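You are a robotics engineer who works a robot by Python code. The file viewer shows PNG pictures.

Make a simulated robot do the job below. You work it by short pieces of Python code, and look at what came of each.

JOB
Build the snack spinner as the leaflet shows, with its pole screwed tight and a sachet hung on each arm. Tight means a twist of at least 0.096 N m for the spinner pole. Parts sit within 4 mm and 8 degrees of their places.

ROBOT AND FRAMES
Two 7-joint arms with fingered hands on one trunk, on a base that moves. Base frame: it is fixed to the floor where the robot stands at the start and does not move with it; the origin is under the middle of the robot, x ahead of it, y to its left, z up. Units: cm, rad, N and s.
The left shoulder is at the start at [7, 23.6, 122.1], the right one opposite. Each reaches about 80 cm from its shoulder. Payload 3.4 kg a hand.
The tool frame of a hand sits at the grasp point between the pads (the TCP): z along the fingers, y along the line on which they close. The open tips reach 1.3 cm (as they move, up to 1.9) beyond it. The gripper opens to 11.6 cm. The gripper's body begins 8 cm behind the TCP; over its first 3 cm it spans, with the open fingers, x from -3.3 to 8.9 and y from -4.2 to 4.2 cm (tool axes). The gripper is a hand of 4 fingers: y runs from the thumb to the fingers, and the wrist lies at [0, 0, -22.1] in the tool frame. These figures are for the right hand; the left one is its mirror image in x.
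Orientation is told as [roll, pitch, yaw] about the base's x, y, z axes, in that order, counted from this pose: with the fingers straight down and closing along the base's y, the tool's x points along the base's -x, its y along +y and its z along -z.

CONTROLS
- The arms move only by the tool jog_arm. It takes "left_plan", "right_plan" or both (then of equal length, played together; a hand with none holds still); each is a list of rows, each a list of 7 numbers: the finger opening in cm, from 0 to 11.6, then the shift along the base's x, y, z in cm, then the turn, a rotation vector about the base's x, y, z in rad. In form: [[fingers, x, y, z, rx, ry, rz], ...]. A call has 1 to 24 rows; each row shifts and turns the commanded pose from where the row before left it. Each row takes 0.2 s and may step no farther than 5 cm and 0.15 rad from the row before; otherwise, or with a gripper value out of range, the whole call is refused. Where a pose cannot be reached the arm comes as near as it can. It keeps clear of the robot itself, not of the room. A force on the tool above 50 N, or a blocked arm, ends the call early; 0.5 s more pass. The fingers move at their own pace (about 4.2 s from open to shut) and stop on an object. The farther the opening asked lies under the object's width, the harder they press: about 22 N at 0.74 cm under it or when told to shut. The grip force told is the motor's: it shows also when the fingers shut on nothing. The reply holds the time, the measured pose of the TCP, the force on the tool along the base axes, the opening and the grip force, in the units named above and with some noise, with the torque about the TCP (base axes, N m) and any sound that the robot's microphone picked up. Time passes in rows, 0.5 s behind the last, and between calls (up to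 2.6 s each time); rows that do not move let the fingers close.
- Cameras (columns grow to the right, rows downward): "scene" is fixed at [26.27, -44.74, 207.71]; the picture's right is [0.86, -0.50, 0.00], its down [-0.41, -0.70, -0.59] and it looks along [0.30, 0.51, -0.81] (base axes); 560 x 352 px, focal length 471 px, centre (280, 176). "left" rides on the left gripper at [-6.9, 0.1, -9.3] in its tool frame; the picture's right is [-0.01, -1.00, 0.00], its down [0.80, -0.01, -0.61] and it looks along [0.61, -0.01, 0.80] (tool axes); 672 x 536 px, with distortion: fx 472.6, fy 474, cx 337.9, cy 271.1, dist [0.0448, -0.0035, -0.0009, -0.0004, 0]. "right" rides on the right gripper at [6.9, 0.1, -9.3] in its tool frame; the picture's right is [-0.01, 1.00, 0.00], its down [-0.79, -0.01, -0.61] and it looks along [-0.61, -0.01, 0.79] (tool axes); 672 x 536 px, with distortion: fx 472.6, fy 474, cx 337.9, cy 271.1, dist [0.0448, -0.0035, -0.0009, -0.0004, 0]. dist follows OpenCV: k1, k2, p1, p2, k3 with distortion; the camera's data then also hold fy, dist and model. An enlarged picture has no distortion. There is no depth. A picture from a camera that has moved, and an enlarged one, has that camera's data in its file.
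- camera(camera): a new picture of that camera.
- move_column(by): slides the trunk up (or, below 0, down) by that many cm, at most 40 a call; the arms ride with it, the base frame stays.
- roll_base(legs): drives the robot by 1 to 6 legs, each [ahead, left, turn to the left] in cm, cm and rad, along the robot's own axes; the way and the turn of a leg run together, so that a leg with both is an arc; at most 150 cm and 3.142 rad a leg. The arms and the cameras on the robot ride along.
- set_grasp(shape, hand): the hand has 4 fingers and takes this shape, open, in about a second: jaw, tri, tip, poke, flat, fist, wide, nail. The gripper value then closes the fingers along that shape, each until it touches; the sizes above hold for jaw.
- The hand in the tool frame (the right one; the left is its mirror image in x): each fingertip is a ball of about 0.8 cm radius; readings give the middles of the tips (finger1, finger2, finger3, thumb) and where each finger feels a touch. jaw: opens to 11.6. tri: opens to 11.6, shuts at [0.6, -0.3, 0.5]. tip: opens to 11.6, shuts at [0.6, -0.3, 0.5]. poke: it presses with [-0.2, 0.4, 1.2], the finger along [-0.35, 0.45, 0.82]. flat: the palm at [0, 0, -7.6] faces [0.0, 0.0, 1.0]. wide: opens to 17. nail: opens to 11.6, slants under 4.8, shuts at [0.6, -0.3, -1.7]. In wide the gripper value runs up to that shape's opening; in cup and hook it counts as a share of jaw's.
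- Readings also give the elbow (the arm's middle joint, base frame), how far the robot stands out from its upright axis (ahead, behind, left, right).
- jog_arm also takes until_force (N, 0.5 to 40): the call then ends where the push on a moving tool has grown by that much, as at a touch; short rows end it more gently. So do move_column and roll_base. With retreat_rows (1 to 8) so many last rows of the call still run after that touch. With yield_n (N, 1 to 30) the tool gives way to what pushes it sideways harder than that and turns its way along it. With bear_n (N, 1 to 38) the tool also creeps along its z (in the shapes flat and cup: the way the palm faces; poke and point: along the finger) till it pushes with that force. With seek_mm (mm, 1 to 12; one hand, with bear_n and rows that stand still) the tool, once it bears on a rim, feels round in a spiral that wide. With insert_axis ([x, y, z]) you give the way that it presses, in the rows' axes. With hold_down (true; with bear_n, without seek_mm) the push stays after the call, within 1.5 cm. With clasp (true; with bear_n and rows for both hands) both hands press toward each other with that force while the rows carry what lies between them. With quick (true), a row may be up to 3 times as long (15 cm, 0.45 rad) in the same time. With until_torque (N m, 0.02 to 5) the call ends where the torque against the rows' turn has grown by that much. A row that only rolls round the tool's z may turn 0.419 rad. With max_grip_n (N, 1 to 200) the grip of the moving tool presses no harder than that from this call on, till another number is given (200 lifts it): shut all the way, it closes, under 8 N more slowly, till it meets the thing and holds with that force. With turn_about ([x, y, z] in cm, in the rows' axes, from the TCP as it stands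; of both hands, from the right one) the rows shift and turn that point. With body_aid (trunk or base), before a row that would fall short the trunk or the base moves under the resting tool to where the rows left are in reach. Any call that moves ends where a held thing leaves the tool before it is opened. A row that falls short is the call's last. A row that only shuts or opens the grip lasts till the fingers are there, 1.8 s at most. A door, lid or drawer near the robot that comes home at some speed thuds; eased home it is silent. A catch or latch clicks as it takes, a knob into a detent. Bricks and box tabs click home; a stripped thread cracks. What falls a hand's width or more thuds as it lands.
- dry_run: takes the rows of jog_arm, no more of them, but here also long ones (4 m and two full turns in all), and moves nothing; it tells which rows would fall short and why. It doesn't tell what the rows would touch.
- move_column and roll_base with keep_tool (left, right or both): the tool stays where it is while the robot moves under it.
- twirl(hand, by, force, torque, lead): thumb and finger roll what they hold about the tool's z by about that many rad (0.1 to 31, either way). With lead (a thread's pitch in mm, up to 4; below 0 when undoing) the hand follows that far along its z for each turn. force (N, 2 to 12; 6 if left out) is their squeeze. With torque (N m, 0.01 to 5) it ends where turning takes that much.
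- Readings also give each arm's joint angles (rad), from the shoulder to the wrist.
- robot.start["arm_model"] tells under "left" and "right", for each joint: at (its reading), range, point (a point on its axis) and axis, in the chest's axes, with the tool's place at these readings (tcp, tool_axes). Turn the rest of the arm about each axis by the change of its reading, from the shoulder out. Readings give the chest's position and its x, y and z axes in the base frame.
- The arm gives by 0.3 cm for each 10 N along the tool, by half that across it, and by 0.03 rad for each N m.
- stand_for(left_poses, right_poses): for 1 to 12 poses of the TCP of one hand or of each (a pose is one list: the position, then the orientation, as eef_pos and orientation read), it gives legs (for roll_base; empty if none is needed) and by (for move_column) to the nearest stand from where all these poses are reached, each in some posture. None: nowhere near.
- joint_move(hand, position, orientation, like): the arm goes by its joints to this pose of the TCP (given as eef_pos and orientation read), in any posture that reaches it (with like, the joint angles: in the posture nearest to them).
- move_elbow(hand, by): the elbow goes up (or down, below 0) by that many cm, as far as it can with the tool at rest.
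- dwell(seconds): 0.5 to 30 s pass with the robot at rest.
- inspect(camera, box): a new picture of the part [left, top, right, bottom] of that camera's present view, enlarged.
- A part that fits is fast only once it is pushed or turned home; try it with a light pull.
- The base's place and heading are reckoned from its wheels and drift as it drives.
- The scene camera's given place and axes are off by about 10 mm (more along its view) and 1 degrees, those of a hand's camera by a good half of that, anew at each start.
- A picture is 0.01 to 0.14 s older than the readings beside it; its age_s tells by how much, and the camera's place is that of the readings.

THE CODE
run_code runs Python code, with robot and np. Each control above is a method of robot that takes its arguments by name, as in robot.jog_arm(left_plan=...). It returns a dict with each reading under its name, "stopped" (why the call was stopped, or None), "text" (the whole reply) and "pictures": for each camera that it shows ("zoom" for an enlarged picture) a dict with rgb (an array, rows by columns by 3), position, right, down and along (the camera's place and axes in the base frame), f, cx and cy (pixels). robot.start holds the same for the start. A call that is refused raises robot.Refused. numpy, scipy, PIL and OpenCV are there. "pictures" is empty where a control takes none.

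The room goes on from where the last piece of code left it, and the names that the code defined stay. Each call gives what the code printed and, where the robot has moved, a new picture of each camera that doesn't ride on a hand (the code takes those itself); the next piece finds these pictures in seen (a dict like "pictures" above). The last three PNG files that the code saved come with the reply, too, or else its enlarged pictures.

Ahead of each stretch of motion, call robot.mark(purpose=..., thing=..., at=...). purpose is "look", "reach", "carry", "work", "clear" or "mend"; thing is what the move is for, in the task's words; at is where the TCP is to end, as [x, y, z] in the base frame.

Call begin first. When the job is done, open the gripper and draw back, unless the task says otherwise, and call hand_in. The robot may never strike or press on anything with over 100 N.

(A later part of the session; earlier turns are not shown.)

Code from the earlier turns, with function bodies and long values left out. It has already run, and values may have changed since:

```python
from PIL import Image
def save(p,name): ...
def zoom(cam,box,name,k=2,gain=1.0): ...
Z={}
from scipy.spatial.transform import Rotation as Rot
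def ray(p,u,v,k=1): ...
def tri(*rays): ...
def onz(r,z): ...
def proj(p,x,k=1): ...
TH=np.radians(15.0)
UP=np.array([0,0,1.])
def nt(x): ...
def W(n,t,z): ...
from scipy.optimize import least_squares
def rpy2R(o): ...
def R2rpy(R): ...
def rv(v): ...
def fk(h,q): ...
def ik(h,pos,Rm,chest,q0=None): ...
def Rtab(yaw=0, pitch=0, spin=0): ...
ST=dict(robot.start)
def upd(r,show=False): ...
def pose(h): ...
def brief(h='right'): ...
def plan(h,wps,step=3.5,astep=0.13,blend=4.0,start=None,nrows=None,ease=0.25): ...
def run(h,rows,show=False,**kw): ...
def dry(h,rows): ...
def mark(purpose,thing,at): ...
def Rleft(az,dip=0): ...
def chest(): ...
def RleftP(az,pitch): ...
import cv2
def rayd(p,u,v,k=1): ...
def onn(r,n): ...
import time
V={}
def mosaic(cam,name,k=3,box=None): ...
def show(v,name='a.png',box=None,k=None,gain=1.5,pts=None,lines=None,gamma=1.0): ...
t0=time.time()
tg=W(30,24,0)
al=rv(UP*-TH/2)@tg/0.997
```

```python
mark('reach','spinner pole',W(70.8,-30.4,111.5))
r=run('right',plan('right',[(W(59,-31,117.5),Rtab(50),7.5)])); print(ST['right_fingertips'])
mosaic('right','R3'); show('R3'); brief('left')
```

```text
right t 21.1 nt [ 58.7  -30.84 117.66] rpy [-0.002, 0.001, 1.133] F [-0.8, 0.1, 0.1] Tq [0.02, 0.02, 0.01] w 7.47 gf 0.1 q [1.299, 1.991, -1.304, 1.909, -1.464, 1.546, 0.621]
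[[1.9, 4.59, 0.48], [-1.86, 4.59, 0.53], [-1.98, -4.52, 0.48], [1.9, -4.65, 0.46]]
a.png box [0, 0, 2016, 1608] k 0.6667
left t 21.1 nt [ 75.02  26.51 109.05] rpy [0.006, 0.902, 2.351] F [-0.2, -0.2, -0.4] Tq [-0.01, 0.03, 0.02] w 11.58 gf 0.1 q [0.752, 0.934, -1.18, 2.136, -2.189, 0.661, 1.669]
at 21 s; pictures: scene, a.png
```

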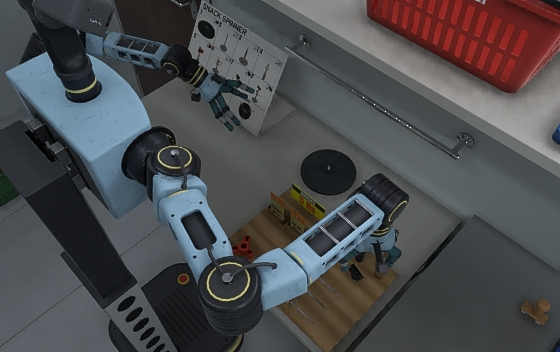

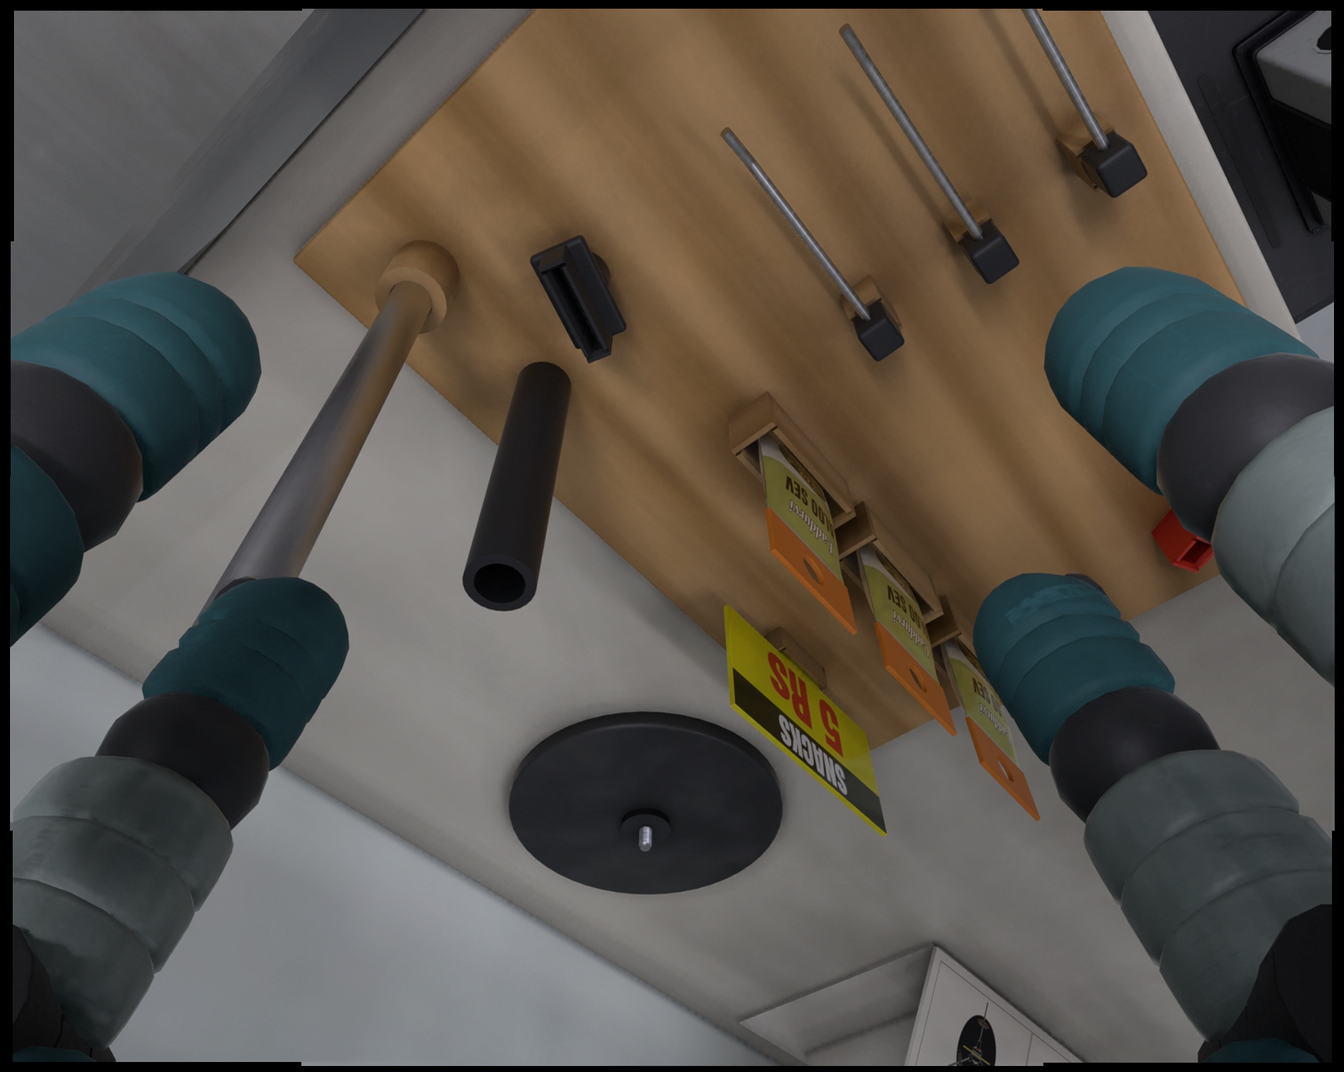

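```python
r=run('right',plan('right',[(W(70.8,-30.3,116),Rtab(90),3.6)])); print(ST['right_fingertips'])
mosaic('right','R4'); show('R4'); brief('left')
mosaic('left','L4',6,[40,200,152,330]); show('L4','b.png')
mosaic('scene','S4',6,[210,130,440,352]); show('S4','c.png')
```

```text
right t 23.3 nt [ 70.83 -30.27 115.87] rpy [-0.001, 0.0, 1.833] F [-0.3, 0.3, -0.1] Tq [-0.01, 0.01, 0.02] w 3.55 gf 0.1 q [1.255, 1.538, -1.211, 1.531, -1.583, 1.613, -0.017]
[[1.91, 2.6, 0.5], [-1.93, 2.61, 0.5], [-1.89, -2.63, 0.53], [1.89, -2.56, 0.51]]
a.png box [0, 0, 2016, 1608] k 0.6667
left t 23.3 nt [ 75.    26.52 109.04] rpy [0.006, 0.902, 2.351] F [-0.7, -0.1, -0.5] Tq [-0.01, -0.02, 0.01] w 11.58 gf 0.1 q [0.75, 0.935, -1.178, 2.14, -2.19, 0.661, 1.67]
b.png box [0, 0, 672, 780] k 1.3744
c.png box [0, 0, 1380, 1332] k 0.8048
at 23 s; pictures: scene, a.png, b.png, c.png
```

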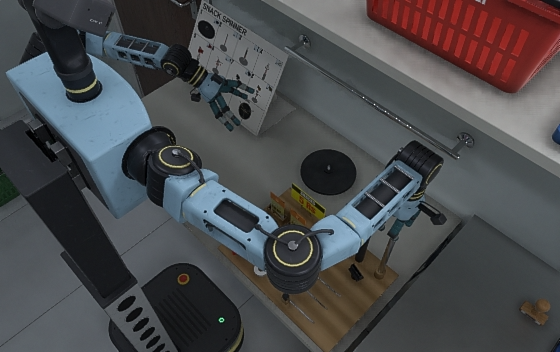

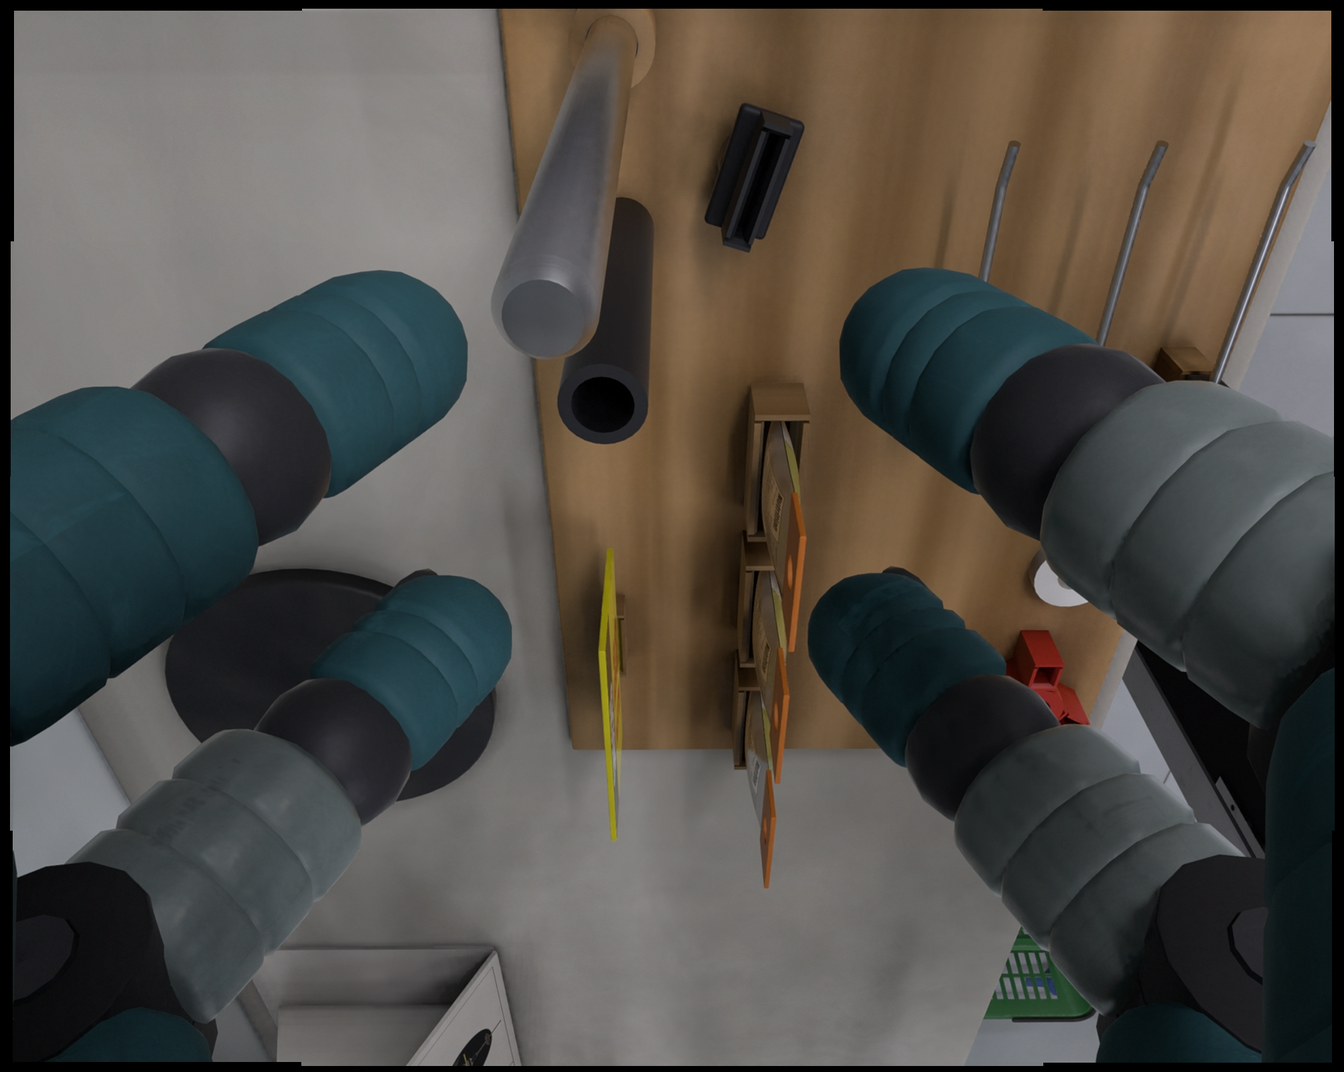

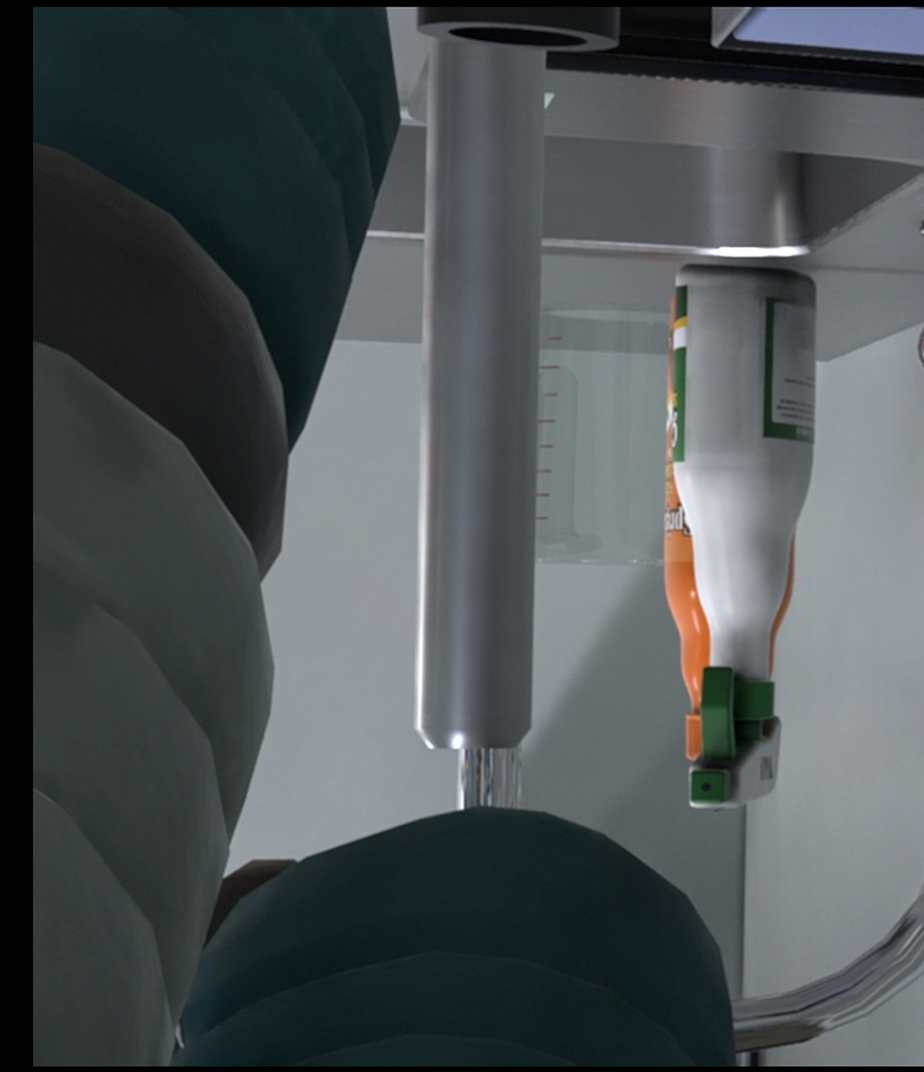

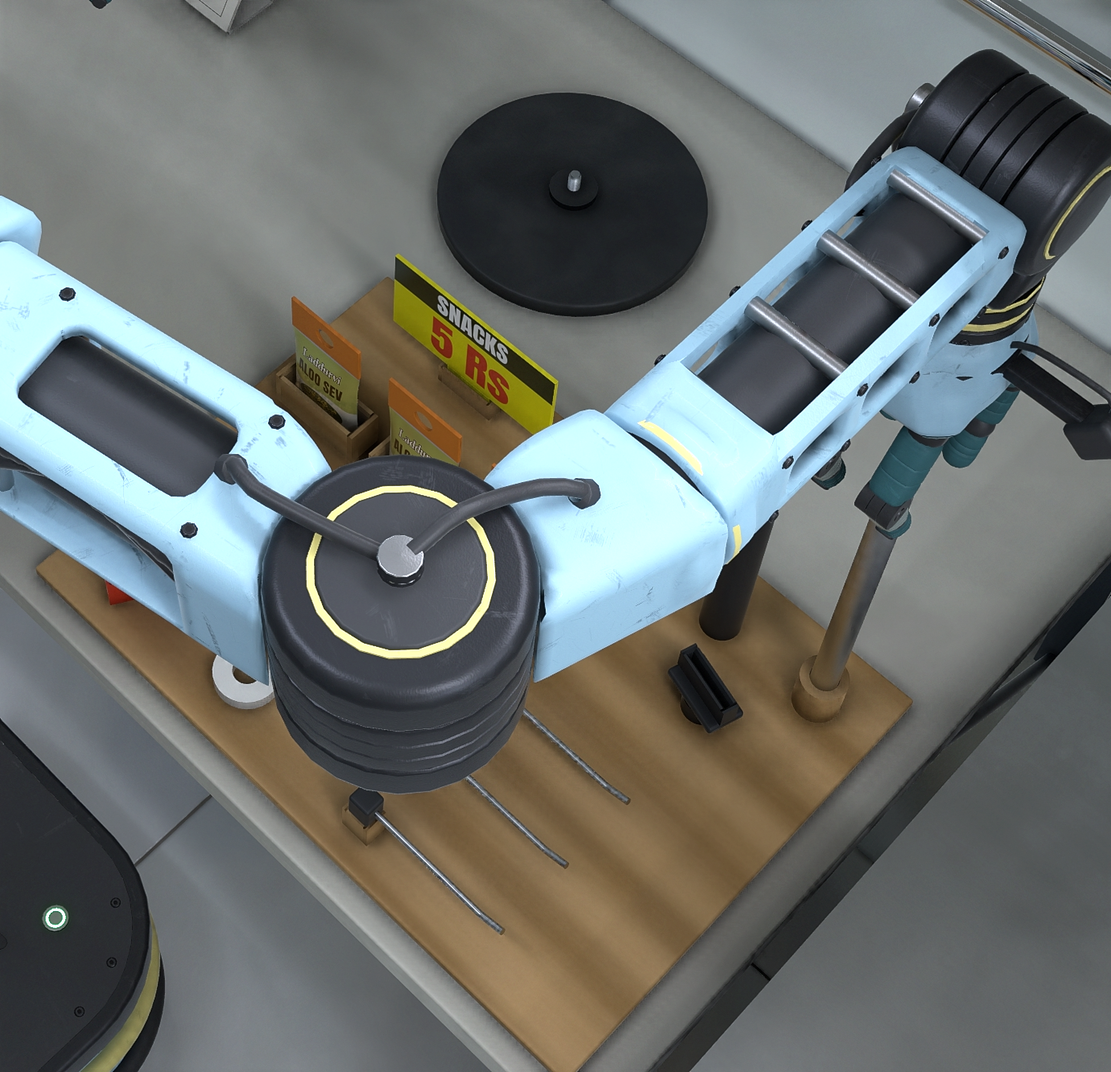

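```python
OBS=[]
def add(view,k,off=(0,0),**pts):
    for n_,uv in pts.items():
        OBS[:]=[o for o in OBS if not(o[0]==view and o[1]==n_)]
        OBS.append([view,n_,np.array(uv,float)/k+off])
k=2/3
add('R2',k,pole=(905,1029),sleeve=(1037,741),holder=(820.5,590),bfr=(755,624),t3=(837,336),t2=(814,214),t1=(787,69),b3=(1100,275),b2=(1101,142),s3r=(1203,515))
add('R3',k,sleeve=(499.5,582),holder=(410.5,299),bfr=(293,260),t3=(725,131),t2=(844,28),b3=(884,340),b2=(997,261),b1=(1121,173),s3r=(771,553),s3l=(855,632),s2r=(886,664),s2l=(954,734),s1r=(981,763),s1l=(1039,819),gr=(732,706),gl=(885,833),stud=(645.5,847))
add('R4',k,pole=(543,314),sleeve=(603,403.5),t3=(1015,145),t2=(1162,145),t1=(1309,146),s3r=(802,536),s3l=(791,650),s2r=(786,695),s2l=(777,781),s1r=(772,817),s1l=(767,886),gr=(603,651),gl=(614,839),bfl=(573,748))
add('L2',k,stud=(713.5,90),sleeve=(205.5,408),pole=(194,581),gl=(303,138),gr=(257,246),s3r=(63,300),s2r=(51,255),s1r=(31,192))
add('S2',0.8171,(0,800),pole=(1107,481),sleeve=(964,494),holder=(1031,673),bfr=(1124,696),bfl=(588,265),stud=(780,161),gl=(599,243),gr=(761,371),s1l=(494,286),s1r=(562,341),s2l=(593,368),s2r=(664,427),s3l=(697,455),t1=(706,930),t2=(771,861))
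add('S4',0.8048,b1=(366,803),t3=(628,801))
def montage(items,name='a.png',half=24,k=4,cols=7,gain=1.7):
    tiles=[]
    for it in items:
        v,lab,uv=it[:3]
        s=k; M=np.array([[s,0,half*k-0.5-s*(uv[0]-0.5)],[0,s,half*k-0.5-s*(uv[1]-0.5)]])
        a=cv2.warpAffine(V[v]['rgb'],M,(2*half*k,2*half*k),flags=cv2.INTER_CUBIC)
        a=np.clip((a/255.*gain)**0.8*255,0,255).astype(np.uint8); c=half*k
        for d in (-1,1):
            cv2.line(a,(c+d*4,c),(c+d*14,c),(0,255,0),1);cv2.line(a,(c,c+d*4),(c,c+d*14),(0,255,0),1)
        cv2.putText(a,v+' '+lab,(2,12),0,0.45,(255,0,255),1); a[0]=0;a[:,0]=0
        tiles.append(a)
    while len(tiles)%cols: tiles.append(np.zeros_like(tiles[0]))
    Image.fromarray(np.vstack([np.hstack(tiles[i:i+cols]) for i in range(0,len(tiles),cols)])).save(name)
montage(OBS[:35]);montage(OBS[35:],'b.png')
```

```text
at 23 s; pictures: a.png, b.png
```

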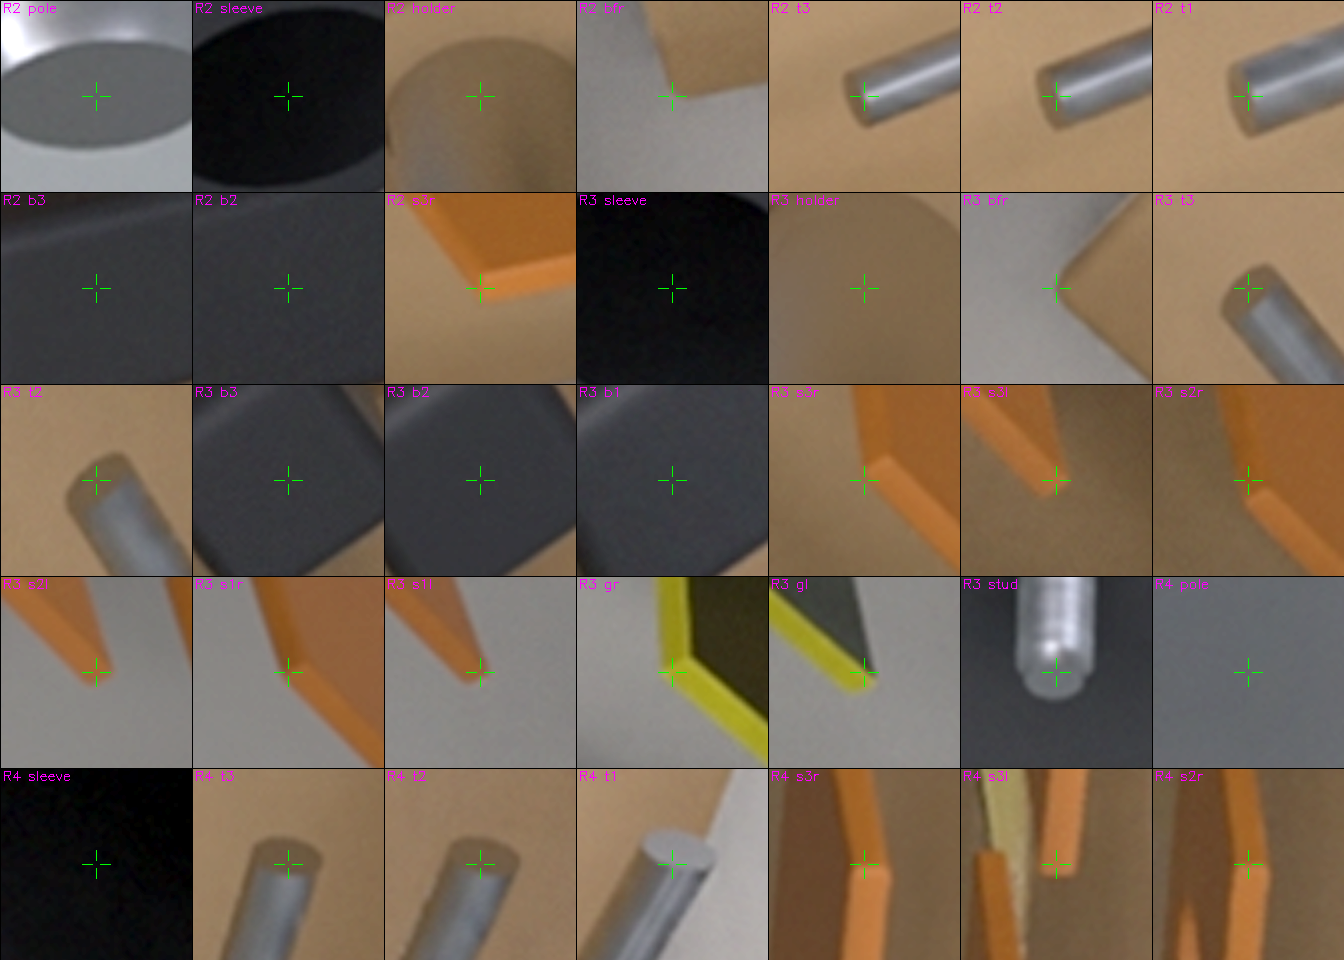

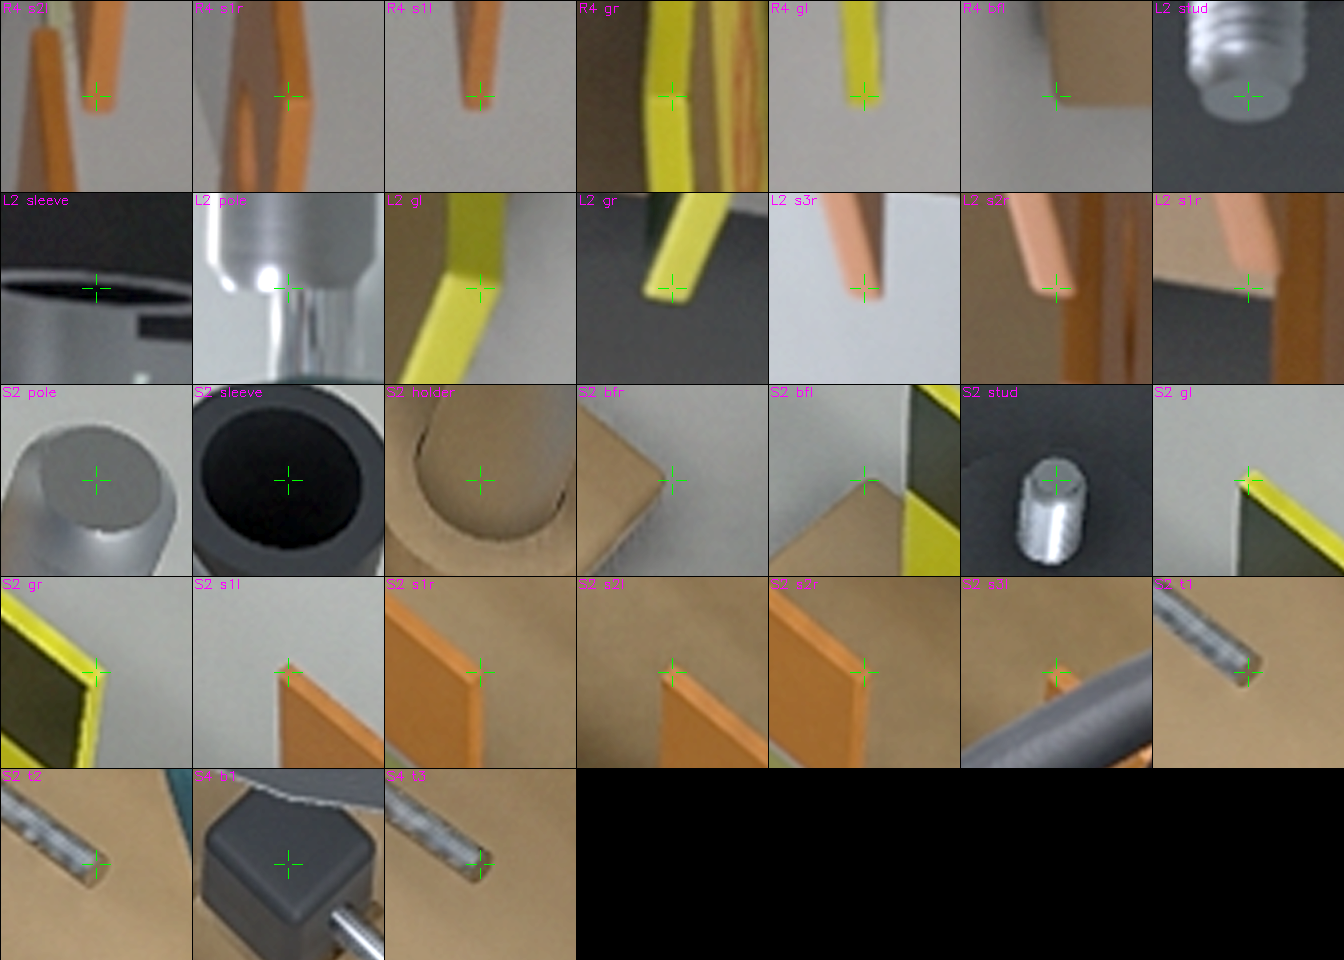

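```python
def nudge(view,k=4,**d):
    for o in OBS:
        if o[0]==view and o[1] in d: o[2]=o[2]+np.array(d[o[1]])/k
nudge('R2',pole=(8,-1),sleeve=(1,1),t3=(-5,3),t2=(-4,1),t1=(-2,3),s3r=(-1,-1))
nudge('R3',t3=(1,2),t2=(1,2),s3r=(10,-13),s3l=(2,8),s2r=(8,15),s2l=(6,7),s1r=(5,0),s1l=(0,6),gr=(2,-9),gl=(5,14),stud=(-2,10))
nudge('R4',t3=(-2,-7),t2=(4,-7),t1=(6,-13),s3r=(6,7),s3l=(1,12),s2r=(3,6),s2l=(3,16),s1r=(8,7),s1l=(-2,14),gr=(-5,3),gl=(-1,11),bfl=(2,9))
nudge('L2',stud=(-2,4),sleeve=(0,4),pole=(4,3),gl=(-7,-12),gr=(-7,10),s3r=(2,8),s2r=(-2,7),s1r=(7,-16))
nudge('S2',pole=(5,-2),sleeve=(-6,-2),holder=(11,-9),bfr=(-4,1),bfl=(4,-4),stud=(0,-2),gl=(-1,-2),gr=(2,4),s1l=(-3,-2),s1r=(-3,3),s2l=(-3,-1),s2r=(-1,2),s3l=(-2,2),t1=(2,-1),t2=(1,6),t3=(1,2))
nudge('S4',b1=(2,-14),t3=(1,2))
def tipcontour(vn,name=None):
    v=V[vn]; im=v['rgb'].astype(np.float32); im=cv2.GaussianBlur(im,(0,0),1.2)
    m=((im[...,2]-im[...,0])/(im[...,2]+im[...,0]+8)>0.17)&((im[...,1]-im[...,0])/(im[...,1]+im[...,0]+8)>0.12)
    m=cv2.morphologyEx(m.astype(np.uint8),cv2.MORPH_OPEN,np.ones((5,5),np.uint8))
    cs,_=cv2.findContours(m,cv2.RETR_EXTERNAL,cv2.CHAIN_APPROX_NONE)
    return np.vstack([c[:,0,:] for c in cs if len(c)>200])+0.5
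TIPC=[]
def addtips(vn,items,k):
    c=tipcontour(vn); out=[]
    for idx,(u,v_,r,a0,a1) in items.items():
        d=c-np.array([u,v_])/k; rr=np.linalg.norm(d,axis=1); an=(np.degrees(np.arctan2(-d[:,1],d[:,0]))-a0)%360
        s=(abs(rr-r/k)<0.3*r/k)&(an<(a1-a0)); p=c[s]; p=p[np.argsort(an[s])][::max(1,len(p)//14)]
        TIPC.append((vn,idx,p)); out+=list(p)
    return out
o4=addtips('R4',{0:(928,355,88,80,215),3:(380,357,88,-35,100),1:(875,637,65,95,225),2:(447,640,65,-45,85)},2/3)
o3=addtips('R3',{0:(1137,357,92,85,205),3:(168,360,92,-25,95),1:(1040,637,65,90,215),2:(283,641,65,-35,90)},2/3)
o2=addtips('R2',{1:(1208,637,69,70,190),2:(110,642,69,-10,110)},2/3)
show('R4',box=[300,300,1700,1200],pts=o4)
M0=np.array([6.9,0.1,-9.3])
def camR(v):
    U,_,Vt=np.linalg.svd(np.c_[v['right'],v['down'],v['along']]); return U@Vt
for vn in('R0','R2','R3','R4'):
    v=V[vn]; Rt=rpy2R(v['st']['right_orientation']); print(Rt.T@(v['position']-v['st']['right_eef_pos']),Rot.from_matrix(Rt.T@camR(v)).as_rotvec())
```

```text
a.png box [300, 300, 1700, 1200] k 0.96
[ 6.928  0.142 -9.299] [-0.51  -0.515  1.517]
[ 6.999  0.133 -9.309] [-0.509 -0.512  1.52 ]
[ 6.681 -0.083 -9.153] [-0.508 -0.512  1.517]
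[ 6.966  0.038 -9.35 ] [-0.51  -0.512  1.519]
at 23 s; pictures: a.png
```

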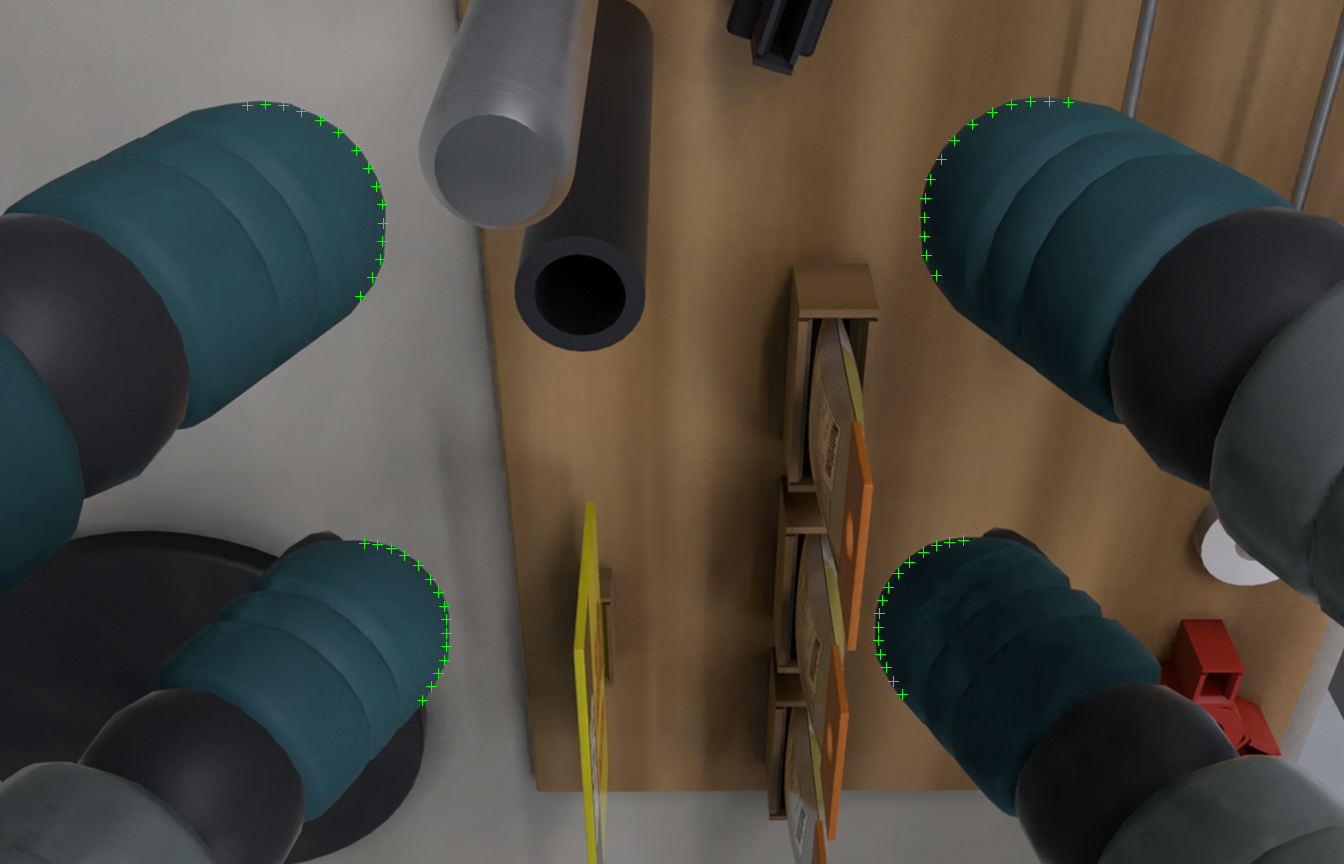

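```python
r=robot.camera(camera='right'); print(r.keys()); print(r['text'][:300])
RM=rv([-0.509,-0.513,1.518]); M0=np.array([6.93,0.1,-9.31])
CAL={'right':np.zeros(6),'left':np.zeros(6),'scene':np.zeros(6)}; DV={}
def cam(vn,cal=None,dv=None):
    v=V[vn] if isinstance(vn,str) else vn; cal=cal or CAL; dv=DV if dv is None else dv
    R=v.setdefault('R',camR(v)); c=cal[v['cam']]
    p=v['position']+R@c[:3]; R=R@rv(c[3:])
    if isinstance(vn,str) and vn in dv: p=p+dv[vn][:3]; R=rv(dv[vn][3:])@R
    return dict(position=p,right=R[:,0],down=R[:,1],along=R[:,2],f=v['f'],cx=v['cx'],cy=v['cy'])
def camtool(vn,cal=None):
    v=V[vn]; c=(cal or CAL)['right']; R=RM@rv(c[3:])
    return dict(position=M0+RM@c[:3],right=R[:,0],down=R[:,1],along=R[:,2],f=v['f'],cx=v['cx'],cy=v['cy'])
PT={}
def BA(wt=1.0,verbose=True):
    names=sorted({o[1] for o in OBS if sum(p[1]==o[1] for p in OBS)>1}); obs=[o for o in OBS if o[1] in names]
    views=sorted({o[0] for o in obs}); hv=[v for v in views if V[v]['cam']!='scene']
    X0=[tri(*[ray(cam(o[0]),*o[2]) for o in obs if o[1]==n_])[0] for n_ in names]
    x0=np.r_[CAL['right'],CAL['left'],CAL['scene'],0.8,np.zeros(6*len(hv)),np.ravel(X0)]
    def un(x):
        return {'right':x[:6],'left':x[6:12],'scene':x[12:18]},x[18],{v:x[19+6*i:25+6*i] for i,v in enumerate(hv)},dict(zip(names,x[19+6*len(hv):].reshape(-1,3)))
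    def f(x):
        cal,rt,dv,P=un(x); C={v:cam(v,cal,dv) for v in views}
        res=[(proj(C[o[0]],P[o[1]])-o[2])/1.0 for o in obs]
        for v in hv: res.append(dv[v]/[.04,.04,.04,.0012,.0012,.0012])
        for c in cal: res.append(cal[c]/[1,1,2,.02,.02,.02])
        for vn,idx,pts in TIPC:
            ct=camtool(vn,cal); tp=np.array(V[vn]['st']['right_fingertips']); c=np.array([1.9*np.sign(tp[idx,0]),np.mean(abs(tp[:,1]))*np.sign(tp[idx,1]),0.5])
            res.append(np.array([np.linalg.norm(np.cross(c-ct['position'],ray(ct,*p)[1]))-rt for p in pts])/0.06*wt)
        res.append([(rt-.8)/.1])
        return np.concatenate(res)
    s=least_squares(f,x0,loss='soft_l1',f_scale=2,x_scale='jac')
    cal,rt,dv,P=un(s.x); sd=np.sqrt(np.diag(np.linalg.inv(s.jac.T@s.jac)))
    CAL.update(cal);DV.update(dv);PT.update(P)
    e=s.fun[:2*len(obs)].reshape(-1,2); print('rms',e.std(),'rt',rt,[(o[0],o[1],x.round(1)) for o,x in zip(obs,e) if np.linalg.norm(x)>2.5])
    for i,c in enumerate(cal): print(c,cal[c][:3],cal[c][3:]*1000,'sd',sd[6*i:6*i+3],sd[6*i+3:6*i+6]*1000)
    for v in hv: print(v,dv[v][:3],dv[v][3:]*1000)
    if verbose:
        for n_ in names: print(n_,nt(P[n_]).round(2),end='; ')
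    print()
BA(0.001);BA(1)
```

```text
dict_keys(['stopped', 'text', 'taken', 'pictures'])
taken
rms 0.45292303066229983 rt 0.7999186721201881 [('S4', 'b1', array([-0.5, -2.7]))]
right [0.293 0.294 1.367] [ 1.68  -0.315 10.304] sd [0.163 0.463 0.589] [1.899 4.762 5.865]
left [ 0.519 -0.234  1.079] [ -1.222 -14.792  -6.504] sd [0.451 0.748 0.506] [3.874 7.303 2.955]
scene [ 0.023 -0.824  0.629] [ 3.604  5.931 14.866] sd [0.53  0.498 1.059] [2.146 5.177 6.021]
L2 [ 0.001  0.    -0.   ] [-0.02   0.013 -0.05 ]
R2 [0.013 0.005 0.001] [ 0.289 -0.308  0.565]
R3 [-0.018 -0.031  0.031] [-0.167  0.202 -0.723]
R4 [ 0.003  0.023 -0.032] [ 0.028 -0.39   0.113]
b1 [ 49.32 -17.23  91.45]; b2 [ 54.24 -17.34  91.61]; b3 [ 59.18 -17.43  91.53]; bfl [77.07  7.23 87.26]; bfr [ 76.26 -34.54  87.36]; gl [74.06  3.77 96.03]; gr [73.82 -9.16 96.08]; holder [ 72.6  -30.53  90.05]; pole [ 72.44 -30.56 111.45]; s1l [66.63  5.18 97.89]; s1r [66.56 -0.32 97.89]; s2l [66.49 -2.78 97.91]; s2r [66.4  -8.29 97.92]; s3l [ 66.33 -10.73  97.93]; s3r [ 66.26 -16.26  97.94]; sleeve [ 72.56 -23.58 101.45]; stud [90.01  2.6  90.06]; t1 [ 49.09 -27.19  90.96]; t2 [ 54.08 -27.29  90.97]; t3 [ 59.06 -27.38  90.97]; 
rms 0.4677345342346002 rt 0.7774332416035183 [('S4', 'b1', array([-0.5, -2.7]))]
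right [ 0.093 -0.128  1.835] [0.532 6.075 1.323] sd [0.024 0.022 0.033] [1.702 1.99  1.45 ]
left [ 0.324 -0.919  0.316] [-0.646 -3.961 -5.797] sd [0.229 0.22  0.221] [3.687 2.817 2.903]
scene [ 0.458 -0.327  0.257] [ 4.36  -0.337  6.175] sd [0.39  0.265 0.306] [2.107 3.103 1.925]
L2 [ 0.     0.    -0.001] [-0.016  0.013 -0.014]
R2 [ 0.027 -0.022 -0.005] [ 0.419 -0.363 -0.264]
R3 [-0.042 -0.037  0.038] [-0.155  0.771 -0.735]
R4 [ 0.011  0.074 -0.03 ] [-0.156 -0.799  0.065]
b1 [ 49.19 -17.29  90.56]; b2 [ 54.15 -17.35  90.73]; b3 [ 59.12 -17.39  90.66]; bfl [76.89  7.66 86.39]; bfr [ 76.5  -34.44  86.5 ]; gl [73.89  4.14 95.21]; gr [73.79 -8.89 95.26]; holder [ 72.78 -30.45  89.19]; pole [ 72.62 -30.49 110.72]; s1l [66.38  5.47 97.09]; s1r [66.37 -0.07 97.09]; s2l [66.33 -2.55 97.11]; s2r [66.3  -8.1  97.11]; s3l [ 66.26 -10.56  97.12]; s3r [ 66.24 -16.13  97.12]; sleeve [ 72.68 -23.45 100.66]; stud [89.98  3.14 89.21]; t1 [ 49.07 -27.33  90.06]; t2 [ 54.1  -27.38  90.08]; t3 [ 59.12 -27.42  90.08];
at 23 s; pictures: none, as the robot has not moved
```

```python
from scipy.ndimage import map_coordinates
def projn(c,X):
    v=np.atleast_2d(X)-c['position']; zz=v@c['along']
    return np.c_[c['cx']+c['f']*(v@c['right'])/zz,c['cy']+c['f']*(v@c['down'])/zz]
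def unit(v): v=np.array(v,float); return v/np.linalg.norm(v)
def seg(a,b,n=8,m=0.1): return np.array([a+(b-a)*s for s in np.linspace(m,1-m,n)])
def circ(c,ctr,r,a0=0,a1=360,axis=UP,n=None):
    # angle 0 = toward camera
    e1=c['position']-ctr; e1=unit(e1-axis*(e1@axis)); e2=np.cross(axis,e1)
    a=np.radians(np.linspace(a0,a1,n or max(5,int(abs(a1-a0)/10))))
    return ctr+r*(np.outer(np.cos(a),e1)+np.outer(np.sin(a),e2))
def sil(c,a,b,r,n=12):
    ax=unit(b-a); d=c['position']-a; d=d-ax*(d@ax); D=np.linalg.norm(d); e1=d/D; e2=np.cross(ax,e1); cs=r/D; sn=np.sqrt(1-cs*cs)
    return [seg(a,b,n,0)+r*(cs*e1+s*sn*e2) for s in(1,-1)]
def fit(model,x0,views,search=(10,5,3),prior=None,draw=None,gain=1.7,pad=40,gamma=0.85):
    x=np.array(x0,float); C={v:cam(v) for v in views}; xi=x.copy()
    for v in views:
        if 'sm' not in V[v]: V[v]['sm']=cv2.GaussianBlur(np.sqrt(V[v]['rgb'].astype(np.float32)+10),(0,0),0.9)
    for sr in search:
        Tg={}
        for v in views:
            L=[projn(C[v],l) for l in model(x,C[v],v)]
            P=np.vstack(L); tg=np.vstack([np.gradient(l,axis=0) for l in L]); tg/=np.linalg.norm(tg,axis=1)[:,None]; nr=np.c_[-tg[:,1],tg[:,0]]
            s=np.arange(-sr-1,sr+1.01,0.25); prof=0
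            for o in(-2,-1,0,1,2):
                Q=P[:,None]+nr[:,None]*s[None,:,None]+tg[:,None]*o-0.5
                prof=prof+np.stack([map_coordinates(V[v]['sm'][...,ch],[Q[...,1],Q[...,0]],order=1,mode='nearest') for ch in range(3)],-1)/5
            g=np.linalg.norm(prof[:,8:]-prof[:,:-8],axis=2); ss=s[4:-4]; j=np.argmax(g*np.exp(-0.5*(ss/(1.2*sr))**2),1)
            gm=g[np.arange(len(j)),j]; H,Wd=V[v]['rgb'].shape[:2]
            w=np.clip(gm/0.35,0,1)*(j>0)*(j<len(ss)-1)*(P[:,0]>3)*(P[:,0]<Wd-3)*(P[:,1]>3)*(P[:,1]<H-3)
            Tg[v]=(P+nr*ss[j][:,None],nr,w)
        def f(x):
            r=[((projn(C[v],np.vstack(model(x,C[v],v)))-Tg[v][0])*Tg[v][1]).sum(1)*Tg[v][2] for v in views]
            r.append((x-xi)/(np.array(prior) if prior is not None else 5.0))
            return np.concatenate(r)
        so=least_squares(f,x,loss='cauchy',f_scale=max(0.7,sr/4)); x=so.x
    if len(search): print('fit',x.round(3),'med',np.median(abs(so.fun)).round(2),'sd',np.sqrt(np.diag(np.linalg.inv(so.jac.T@so.jac))).round(3))
    if draw:
        for v,nm in zip(views,draw):
            L=[projn(C[v],l) for l in model(x,C[v],v)]; P=np.vstack(L); H,Wd=V[v]['rgb'].shape[:2]
            box=[int(max(0,P[:,0].min()-pad)),int(max(0,P[:,1].min()-pad)),int(min(Wd,P[:,0].max()+pad)),int(min(H,P[:,1].max()+pad))]
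            show(v,nm+'.png',box,k=min(4,900/(box[2]-box[0]),800/(box[3]-box[1])),lines=L,gain=gain,gamma=gamma)
    return x
def m_pole(x,c,v):
    top=W(*x[:3]); bot=W(x[3],x[4],89.3); ax=unit(top-bot)
    if v=='R3': return sil(c,bot+ax*2,bot+ax*15,x[5])
    if v=='L4': return sil(c,top-ax*8,top-ax*.5,x[5])
    return sil(c,bot+ax*4,top-ax*.6,x[5])+[circ(c,top,x[6],axis=ax)]
xp=fit(m_pole,[72.62,-30.49,110.72,72.78,-30.45,.7,.55],['R4','R2','S2','R3','L4'],draw='a')
def m_sleeve(x,c,v):
    top=W(*x[:3]); bot=W(x[0],x[1],x[3])
    L=[circ(c,top,x[4],90,270),circ(c,top,x[5])]
    if v in('R2','R3'): L+=sil(c,bot+UP*.5,top-UP*.5,x[4])+[circ(c,bot,x[4],-70,70)]
    return L
xs=fit(m_sleeve,[72.68,-23.45,100.66,86.6,1.05,.75],['R3','R2','R4'],draw='b')
def m_base(x,c,v):
    L=[circ(c,W(x[0],x[1],x[2]),x[3],120,240),circ(c,W(x[0],x[1],x[4]),x[5],-70,70),circ(c,W(x[0],x[1],x[4]),x[5],110,160),circ(c,W(x[0],x[1],x[4]),x[5],200,250),circ(c,W(x[0],x[1],x[2]),x[5],-70,70),circ(c,W(x[0],x[1],x[7]),x[8],100,260)]
    return L+sil(c,W(x[0],x[1],x[4]+.1),W(x[0],x[1],x[7]-.3),x[6],6)
xb=fit(m_base,[89.98,3.14,87,8.9,87.6,1.6,.39,89.21,.28],['L2','R3','S2'],draw='c')
```

```text
fit [ 72.618 -30.426 110.749  72.635 -30.461   0.798   0.599] med 0.57 sd [0.004 0.005 0.009 0.012 0.011 0.003 0.002]
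a.png box [705, 42, 989, 574] k 1.5038
code24:14: RuntimeWarning: invalid value encountered in sqrt
  ax=unit(b-a); d=c['position']-a; d=d-ax*(d@ax); D=np.linalg.norm(d); e1=d/D; e2=np.cross(ax,e1); cs=r/D; sn=np.sqrt(1-cs*cs)
fit [ 72.683 -23.426 100.698  86.627   1.239   0.864] med 0.23 sd [0.004 0.004 0.006 0.02  0.003 0.003]
b.png box [653, 502, 896, 956] k 1.7621
fit [89.98   3.14  87.303  8.129 87.798  1.594  0.4   89.202  0.31 ] med 0.24 sd [0.006 0.006 0.011 0.038 0.008 0.008 0.007 0.018 0.02 ]
c.png box [800, 0, 1341, 237] k 1.6636
at 23 s; pictures: a.png, b.png, c.png
```

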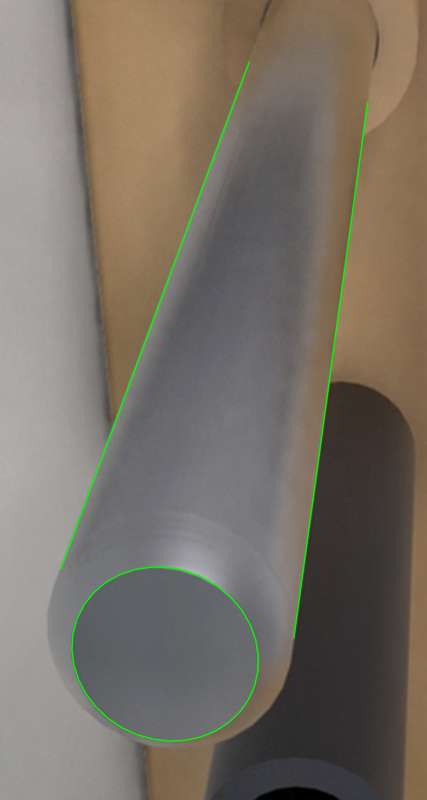

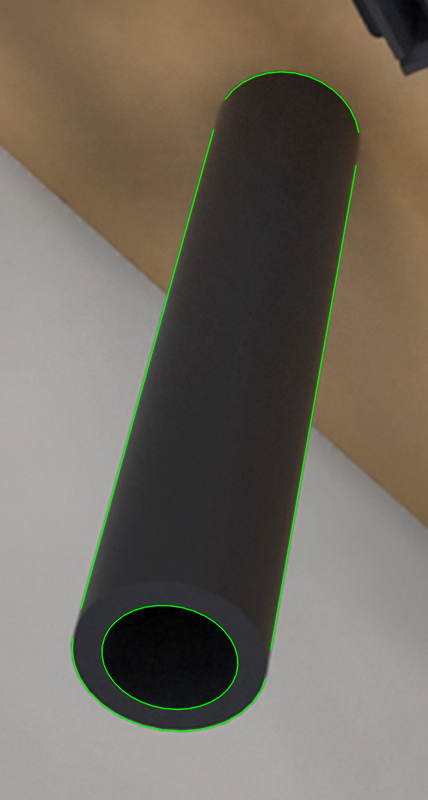

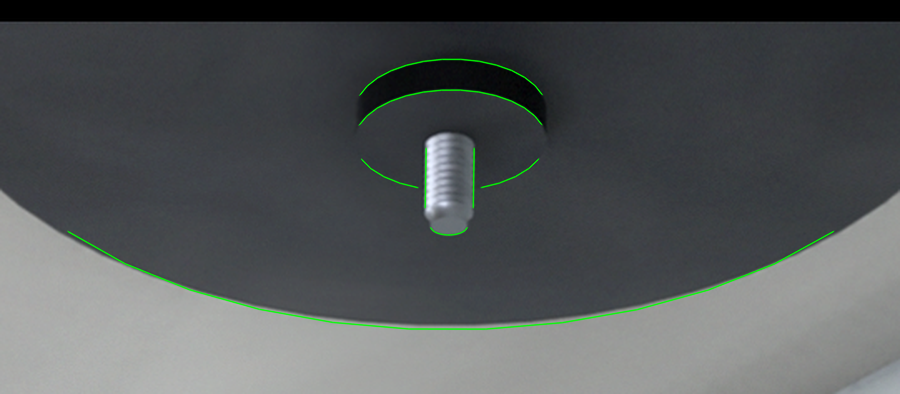

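```python
print('rail',nt(tri(ray(cam('L2'),571,629,2/3),ray(cam(dict(Z['s5'],cam='scene')),907,760,2.5))[0]))
def pose(h):
    p,R=np.array(ST[h+'_eef_pos'],float), rpy2R(ST[h+'_orientation'])
    if h=='right':
        c=robot.camera(camera='right')['pictures']['right']; R2=camR(c)@RM.T; p2=c['position']-R2@M0
        if np.linalg.norm(p2-p)<0.12: return (p+p2)/2, rv(Rot.from_matrix(R2@R.T).as_rotvec()/2)@R
        return p2,R2
    return p,R
def vpose(vn):
    v=V[vn]; R=camR(v)@RM.T; p=v['position']-R@M0
    if vn in DV: 
        d=DV[vn]; p=v['position']+d[:3]+rv(d[3:])@(p-v['position']); R=rv(d[3:])@R
    return p,R
FAR=np.array([-1.9,0,0.5]);NEAR=np.array([1.9,0,0.5]);MID=np.array([0,0,0.5])
def at(pt,R,off=FAR): return np.array(pt)-R@off
Rg=Rtab(90); g=at(W(72.62,-30.43,109.1),Rg)
mark('reach','spinner pole',g)
r=run('right',plan('right',[(g+UP*3.5,Rg),(g,Rg,3.0)],step=1.5,blend=2))
mosaic('right','R5',3,[200,0,470,420]); show('R5')
p,R=pose('right'); print(nt(p+R@FAR))
x=fit(m_pole,xp,['R5'],prior=[1,1,1,1,1,.001,.001],draw='b')
```

```text
rail [ 98.333 -29.763 114.521]
right t 25.2 nt [ 72.7  -32.24 109.57] rpy [0.005, -0.006, 1.835] F [0.5, -0.4, 0.8] Tq [0.01, -0.04, -0.01] w 2.95 gf 0.2 q [1.155, 1.442, -1.262, 1.354, -1.599, 1.461, -0.103]
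a.png box [0, 0, 810, 1260] k 0.8508
[ 72.704 -30.344 109.068]
fit [ 72.68  -30.369 110.746  72.679 -30.396   0.798   0.599] med 0.13 sd [0.002 0.019 0.016 0.007 0.057 0.001 0.001]
b.png box [244, 267, 541, 1219] k 0.8403
at 25 s; pictures: scene, a.png, b.png
```

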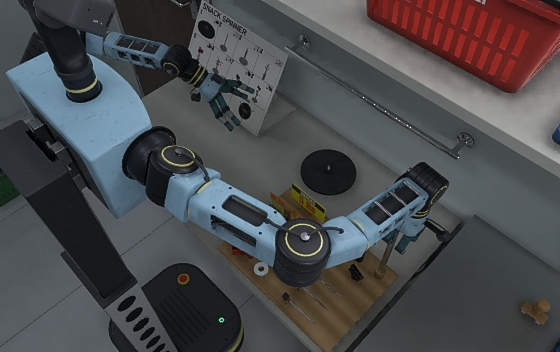

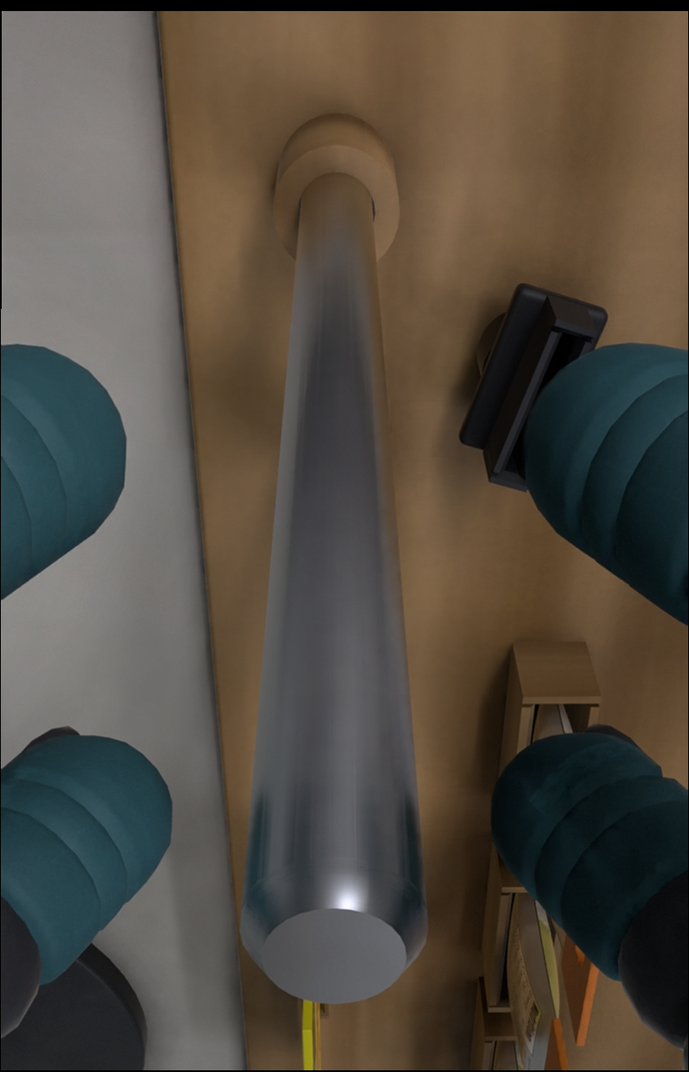

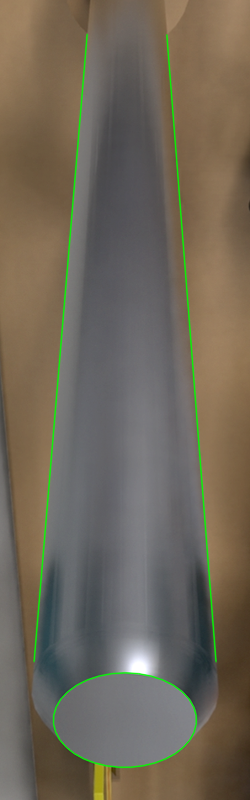

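```python
r=run('right',[[0.7,0,0,0,0,0,0]]*2,True)
p=robot.camera(camera='right')['pictures']['right']; save(p,'a.png')
```

```text
clock: 27.0
left_eef_pos: [65.58, 45.05, 109.05]
left_orientation: [0.006, 0.902, 2.351]
left_contact_force: [0.0, 0.2, -0.5]
left_mean force: [0.13, 0.18, 0.0]
left_wrist_torque: [0.02, -0.01, -0.02]
left_gripper_width: 11.58
left_gripper_force: 0.1
left_shape: jaw
left_fingertips: [[-1.89, 6.72, 0.47], [1.84, 6.61, 0.51], [1.94, -6.63, 0.6], [-1.86, -6.6, 0.48]]
left_joint angles: [0.75, 0.935, -1.178, 2.14, -2.19, 0.661, 1.67]
left_elbow: [31.5, 78.84, 124.37]
right_eef_pos: [78.44, -12.44, 109.74]
right_orientation: [0.003, -0.006, 1.835]
right_contact_force: [-0.3, 0.2, 3.1]
right_mean force: [0.12, -0.1, 0.35]
right_wrist_torque: [0.03, -0.02, 0.01]
right_gripper_width: 0.69
right_gripper_force: 0.0
right_shape: tip
right_fingertips: [[1.86, 1.1, 0.54], [-1.97, 1.36, 0.58], [-1.85, -1.42, 0.56], [1.86, -1.13, 0.42]]
right_touch: [-, [-2.03, 0.76, 0.65], [-2.05, -0.82, 0.64], -]
right_joint angles: [1.157, 1.442, -1.26, 1.354, -1.597, 1.463, -0.105]
right_elbow: [47.91, -14.4, 135.34]
right joints allow a turn about the tool's z of: [2.967, -2.793]
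trunk travel left (down, up): [-87.8, 6.2]
robot x, y, heading: [22.75, 31.44, 0.249]
stands out: [52.7, 26.3, 50.9, 65.7]
chest position: [23.09, 31.16, 137.1]
chest axes: [[0.9682, 0.2501, -0.0018], [-0.2501, 0.9682, 0.0007], [0.0019, -0.0002, 1.0]]
at 27 s; pictures: scene, a.png
```

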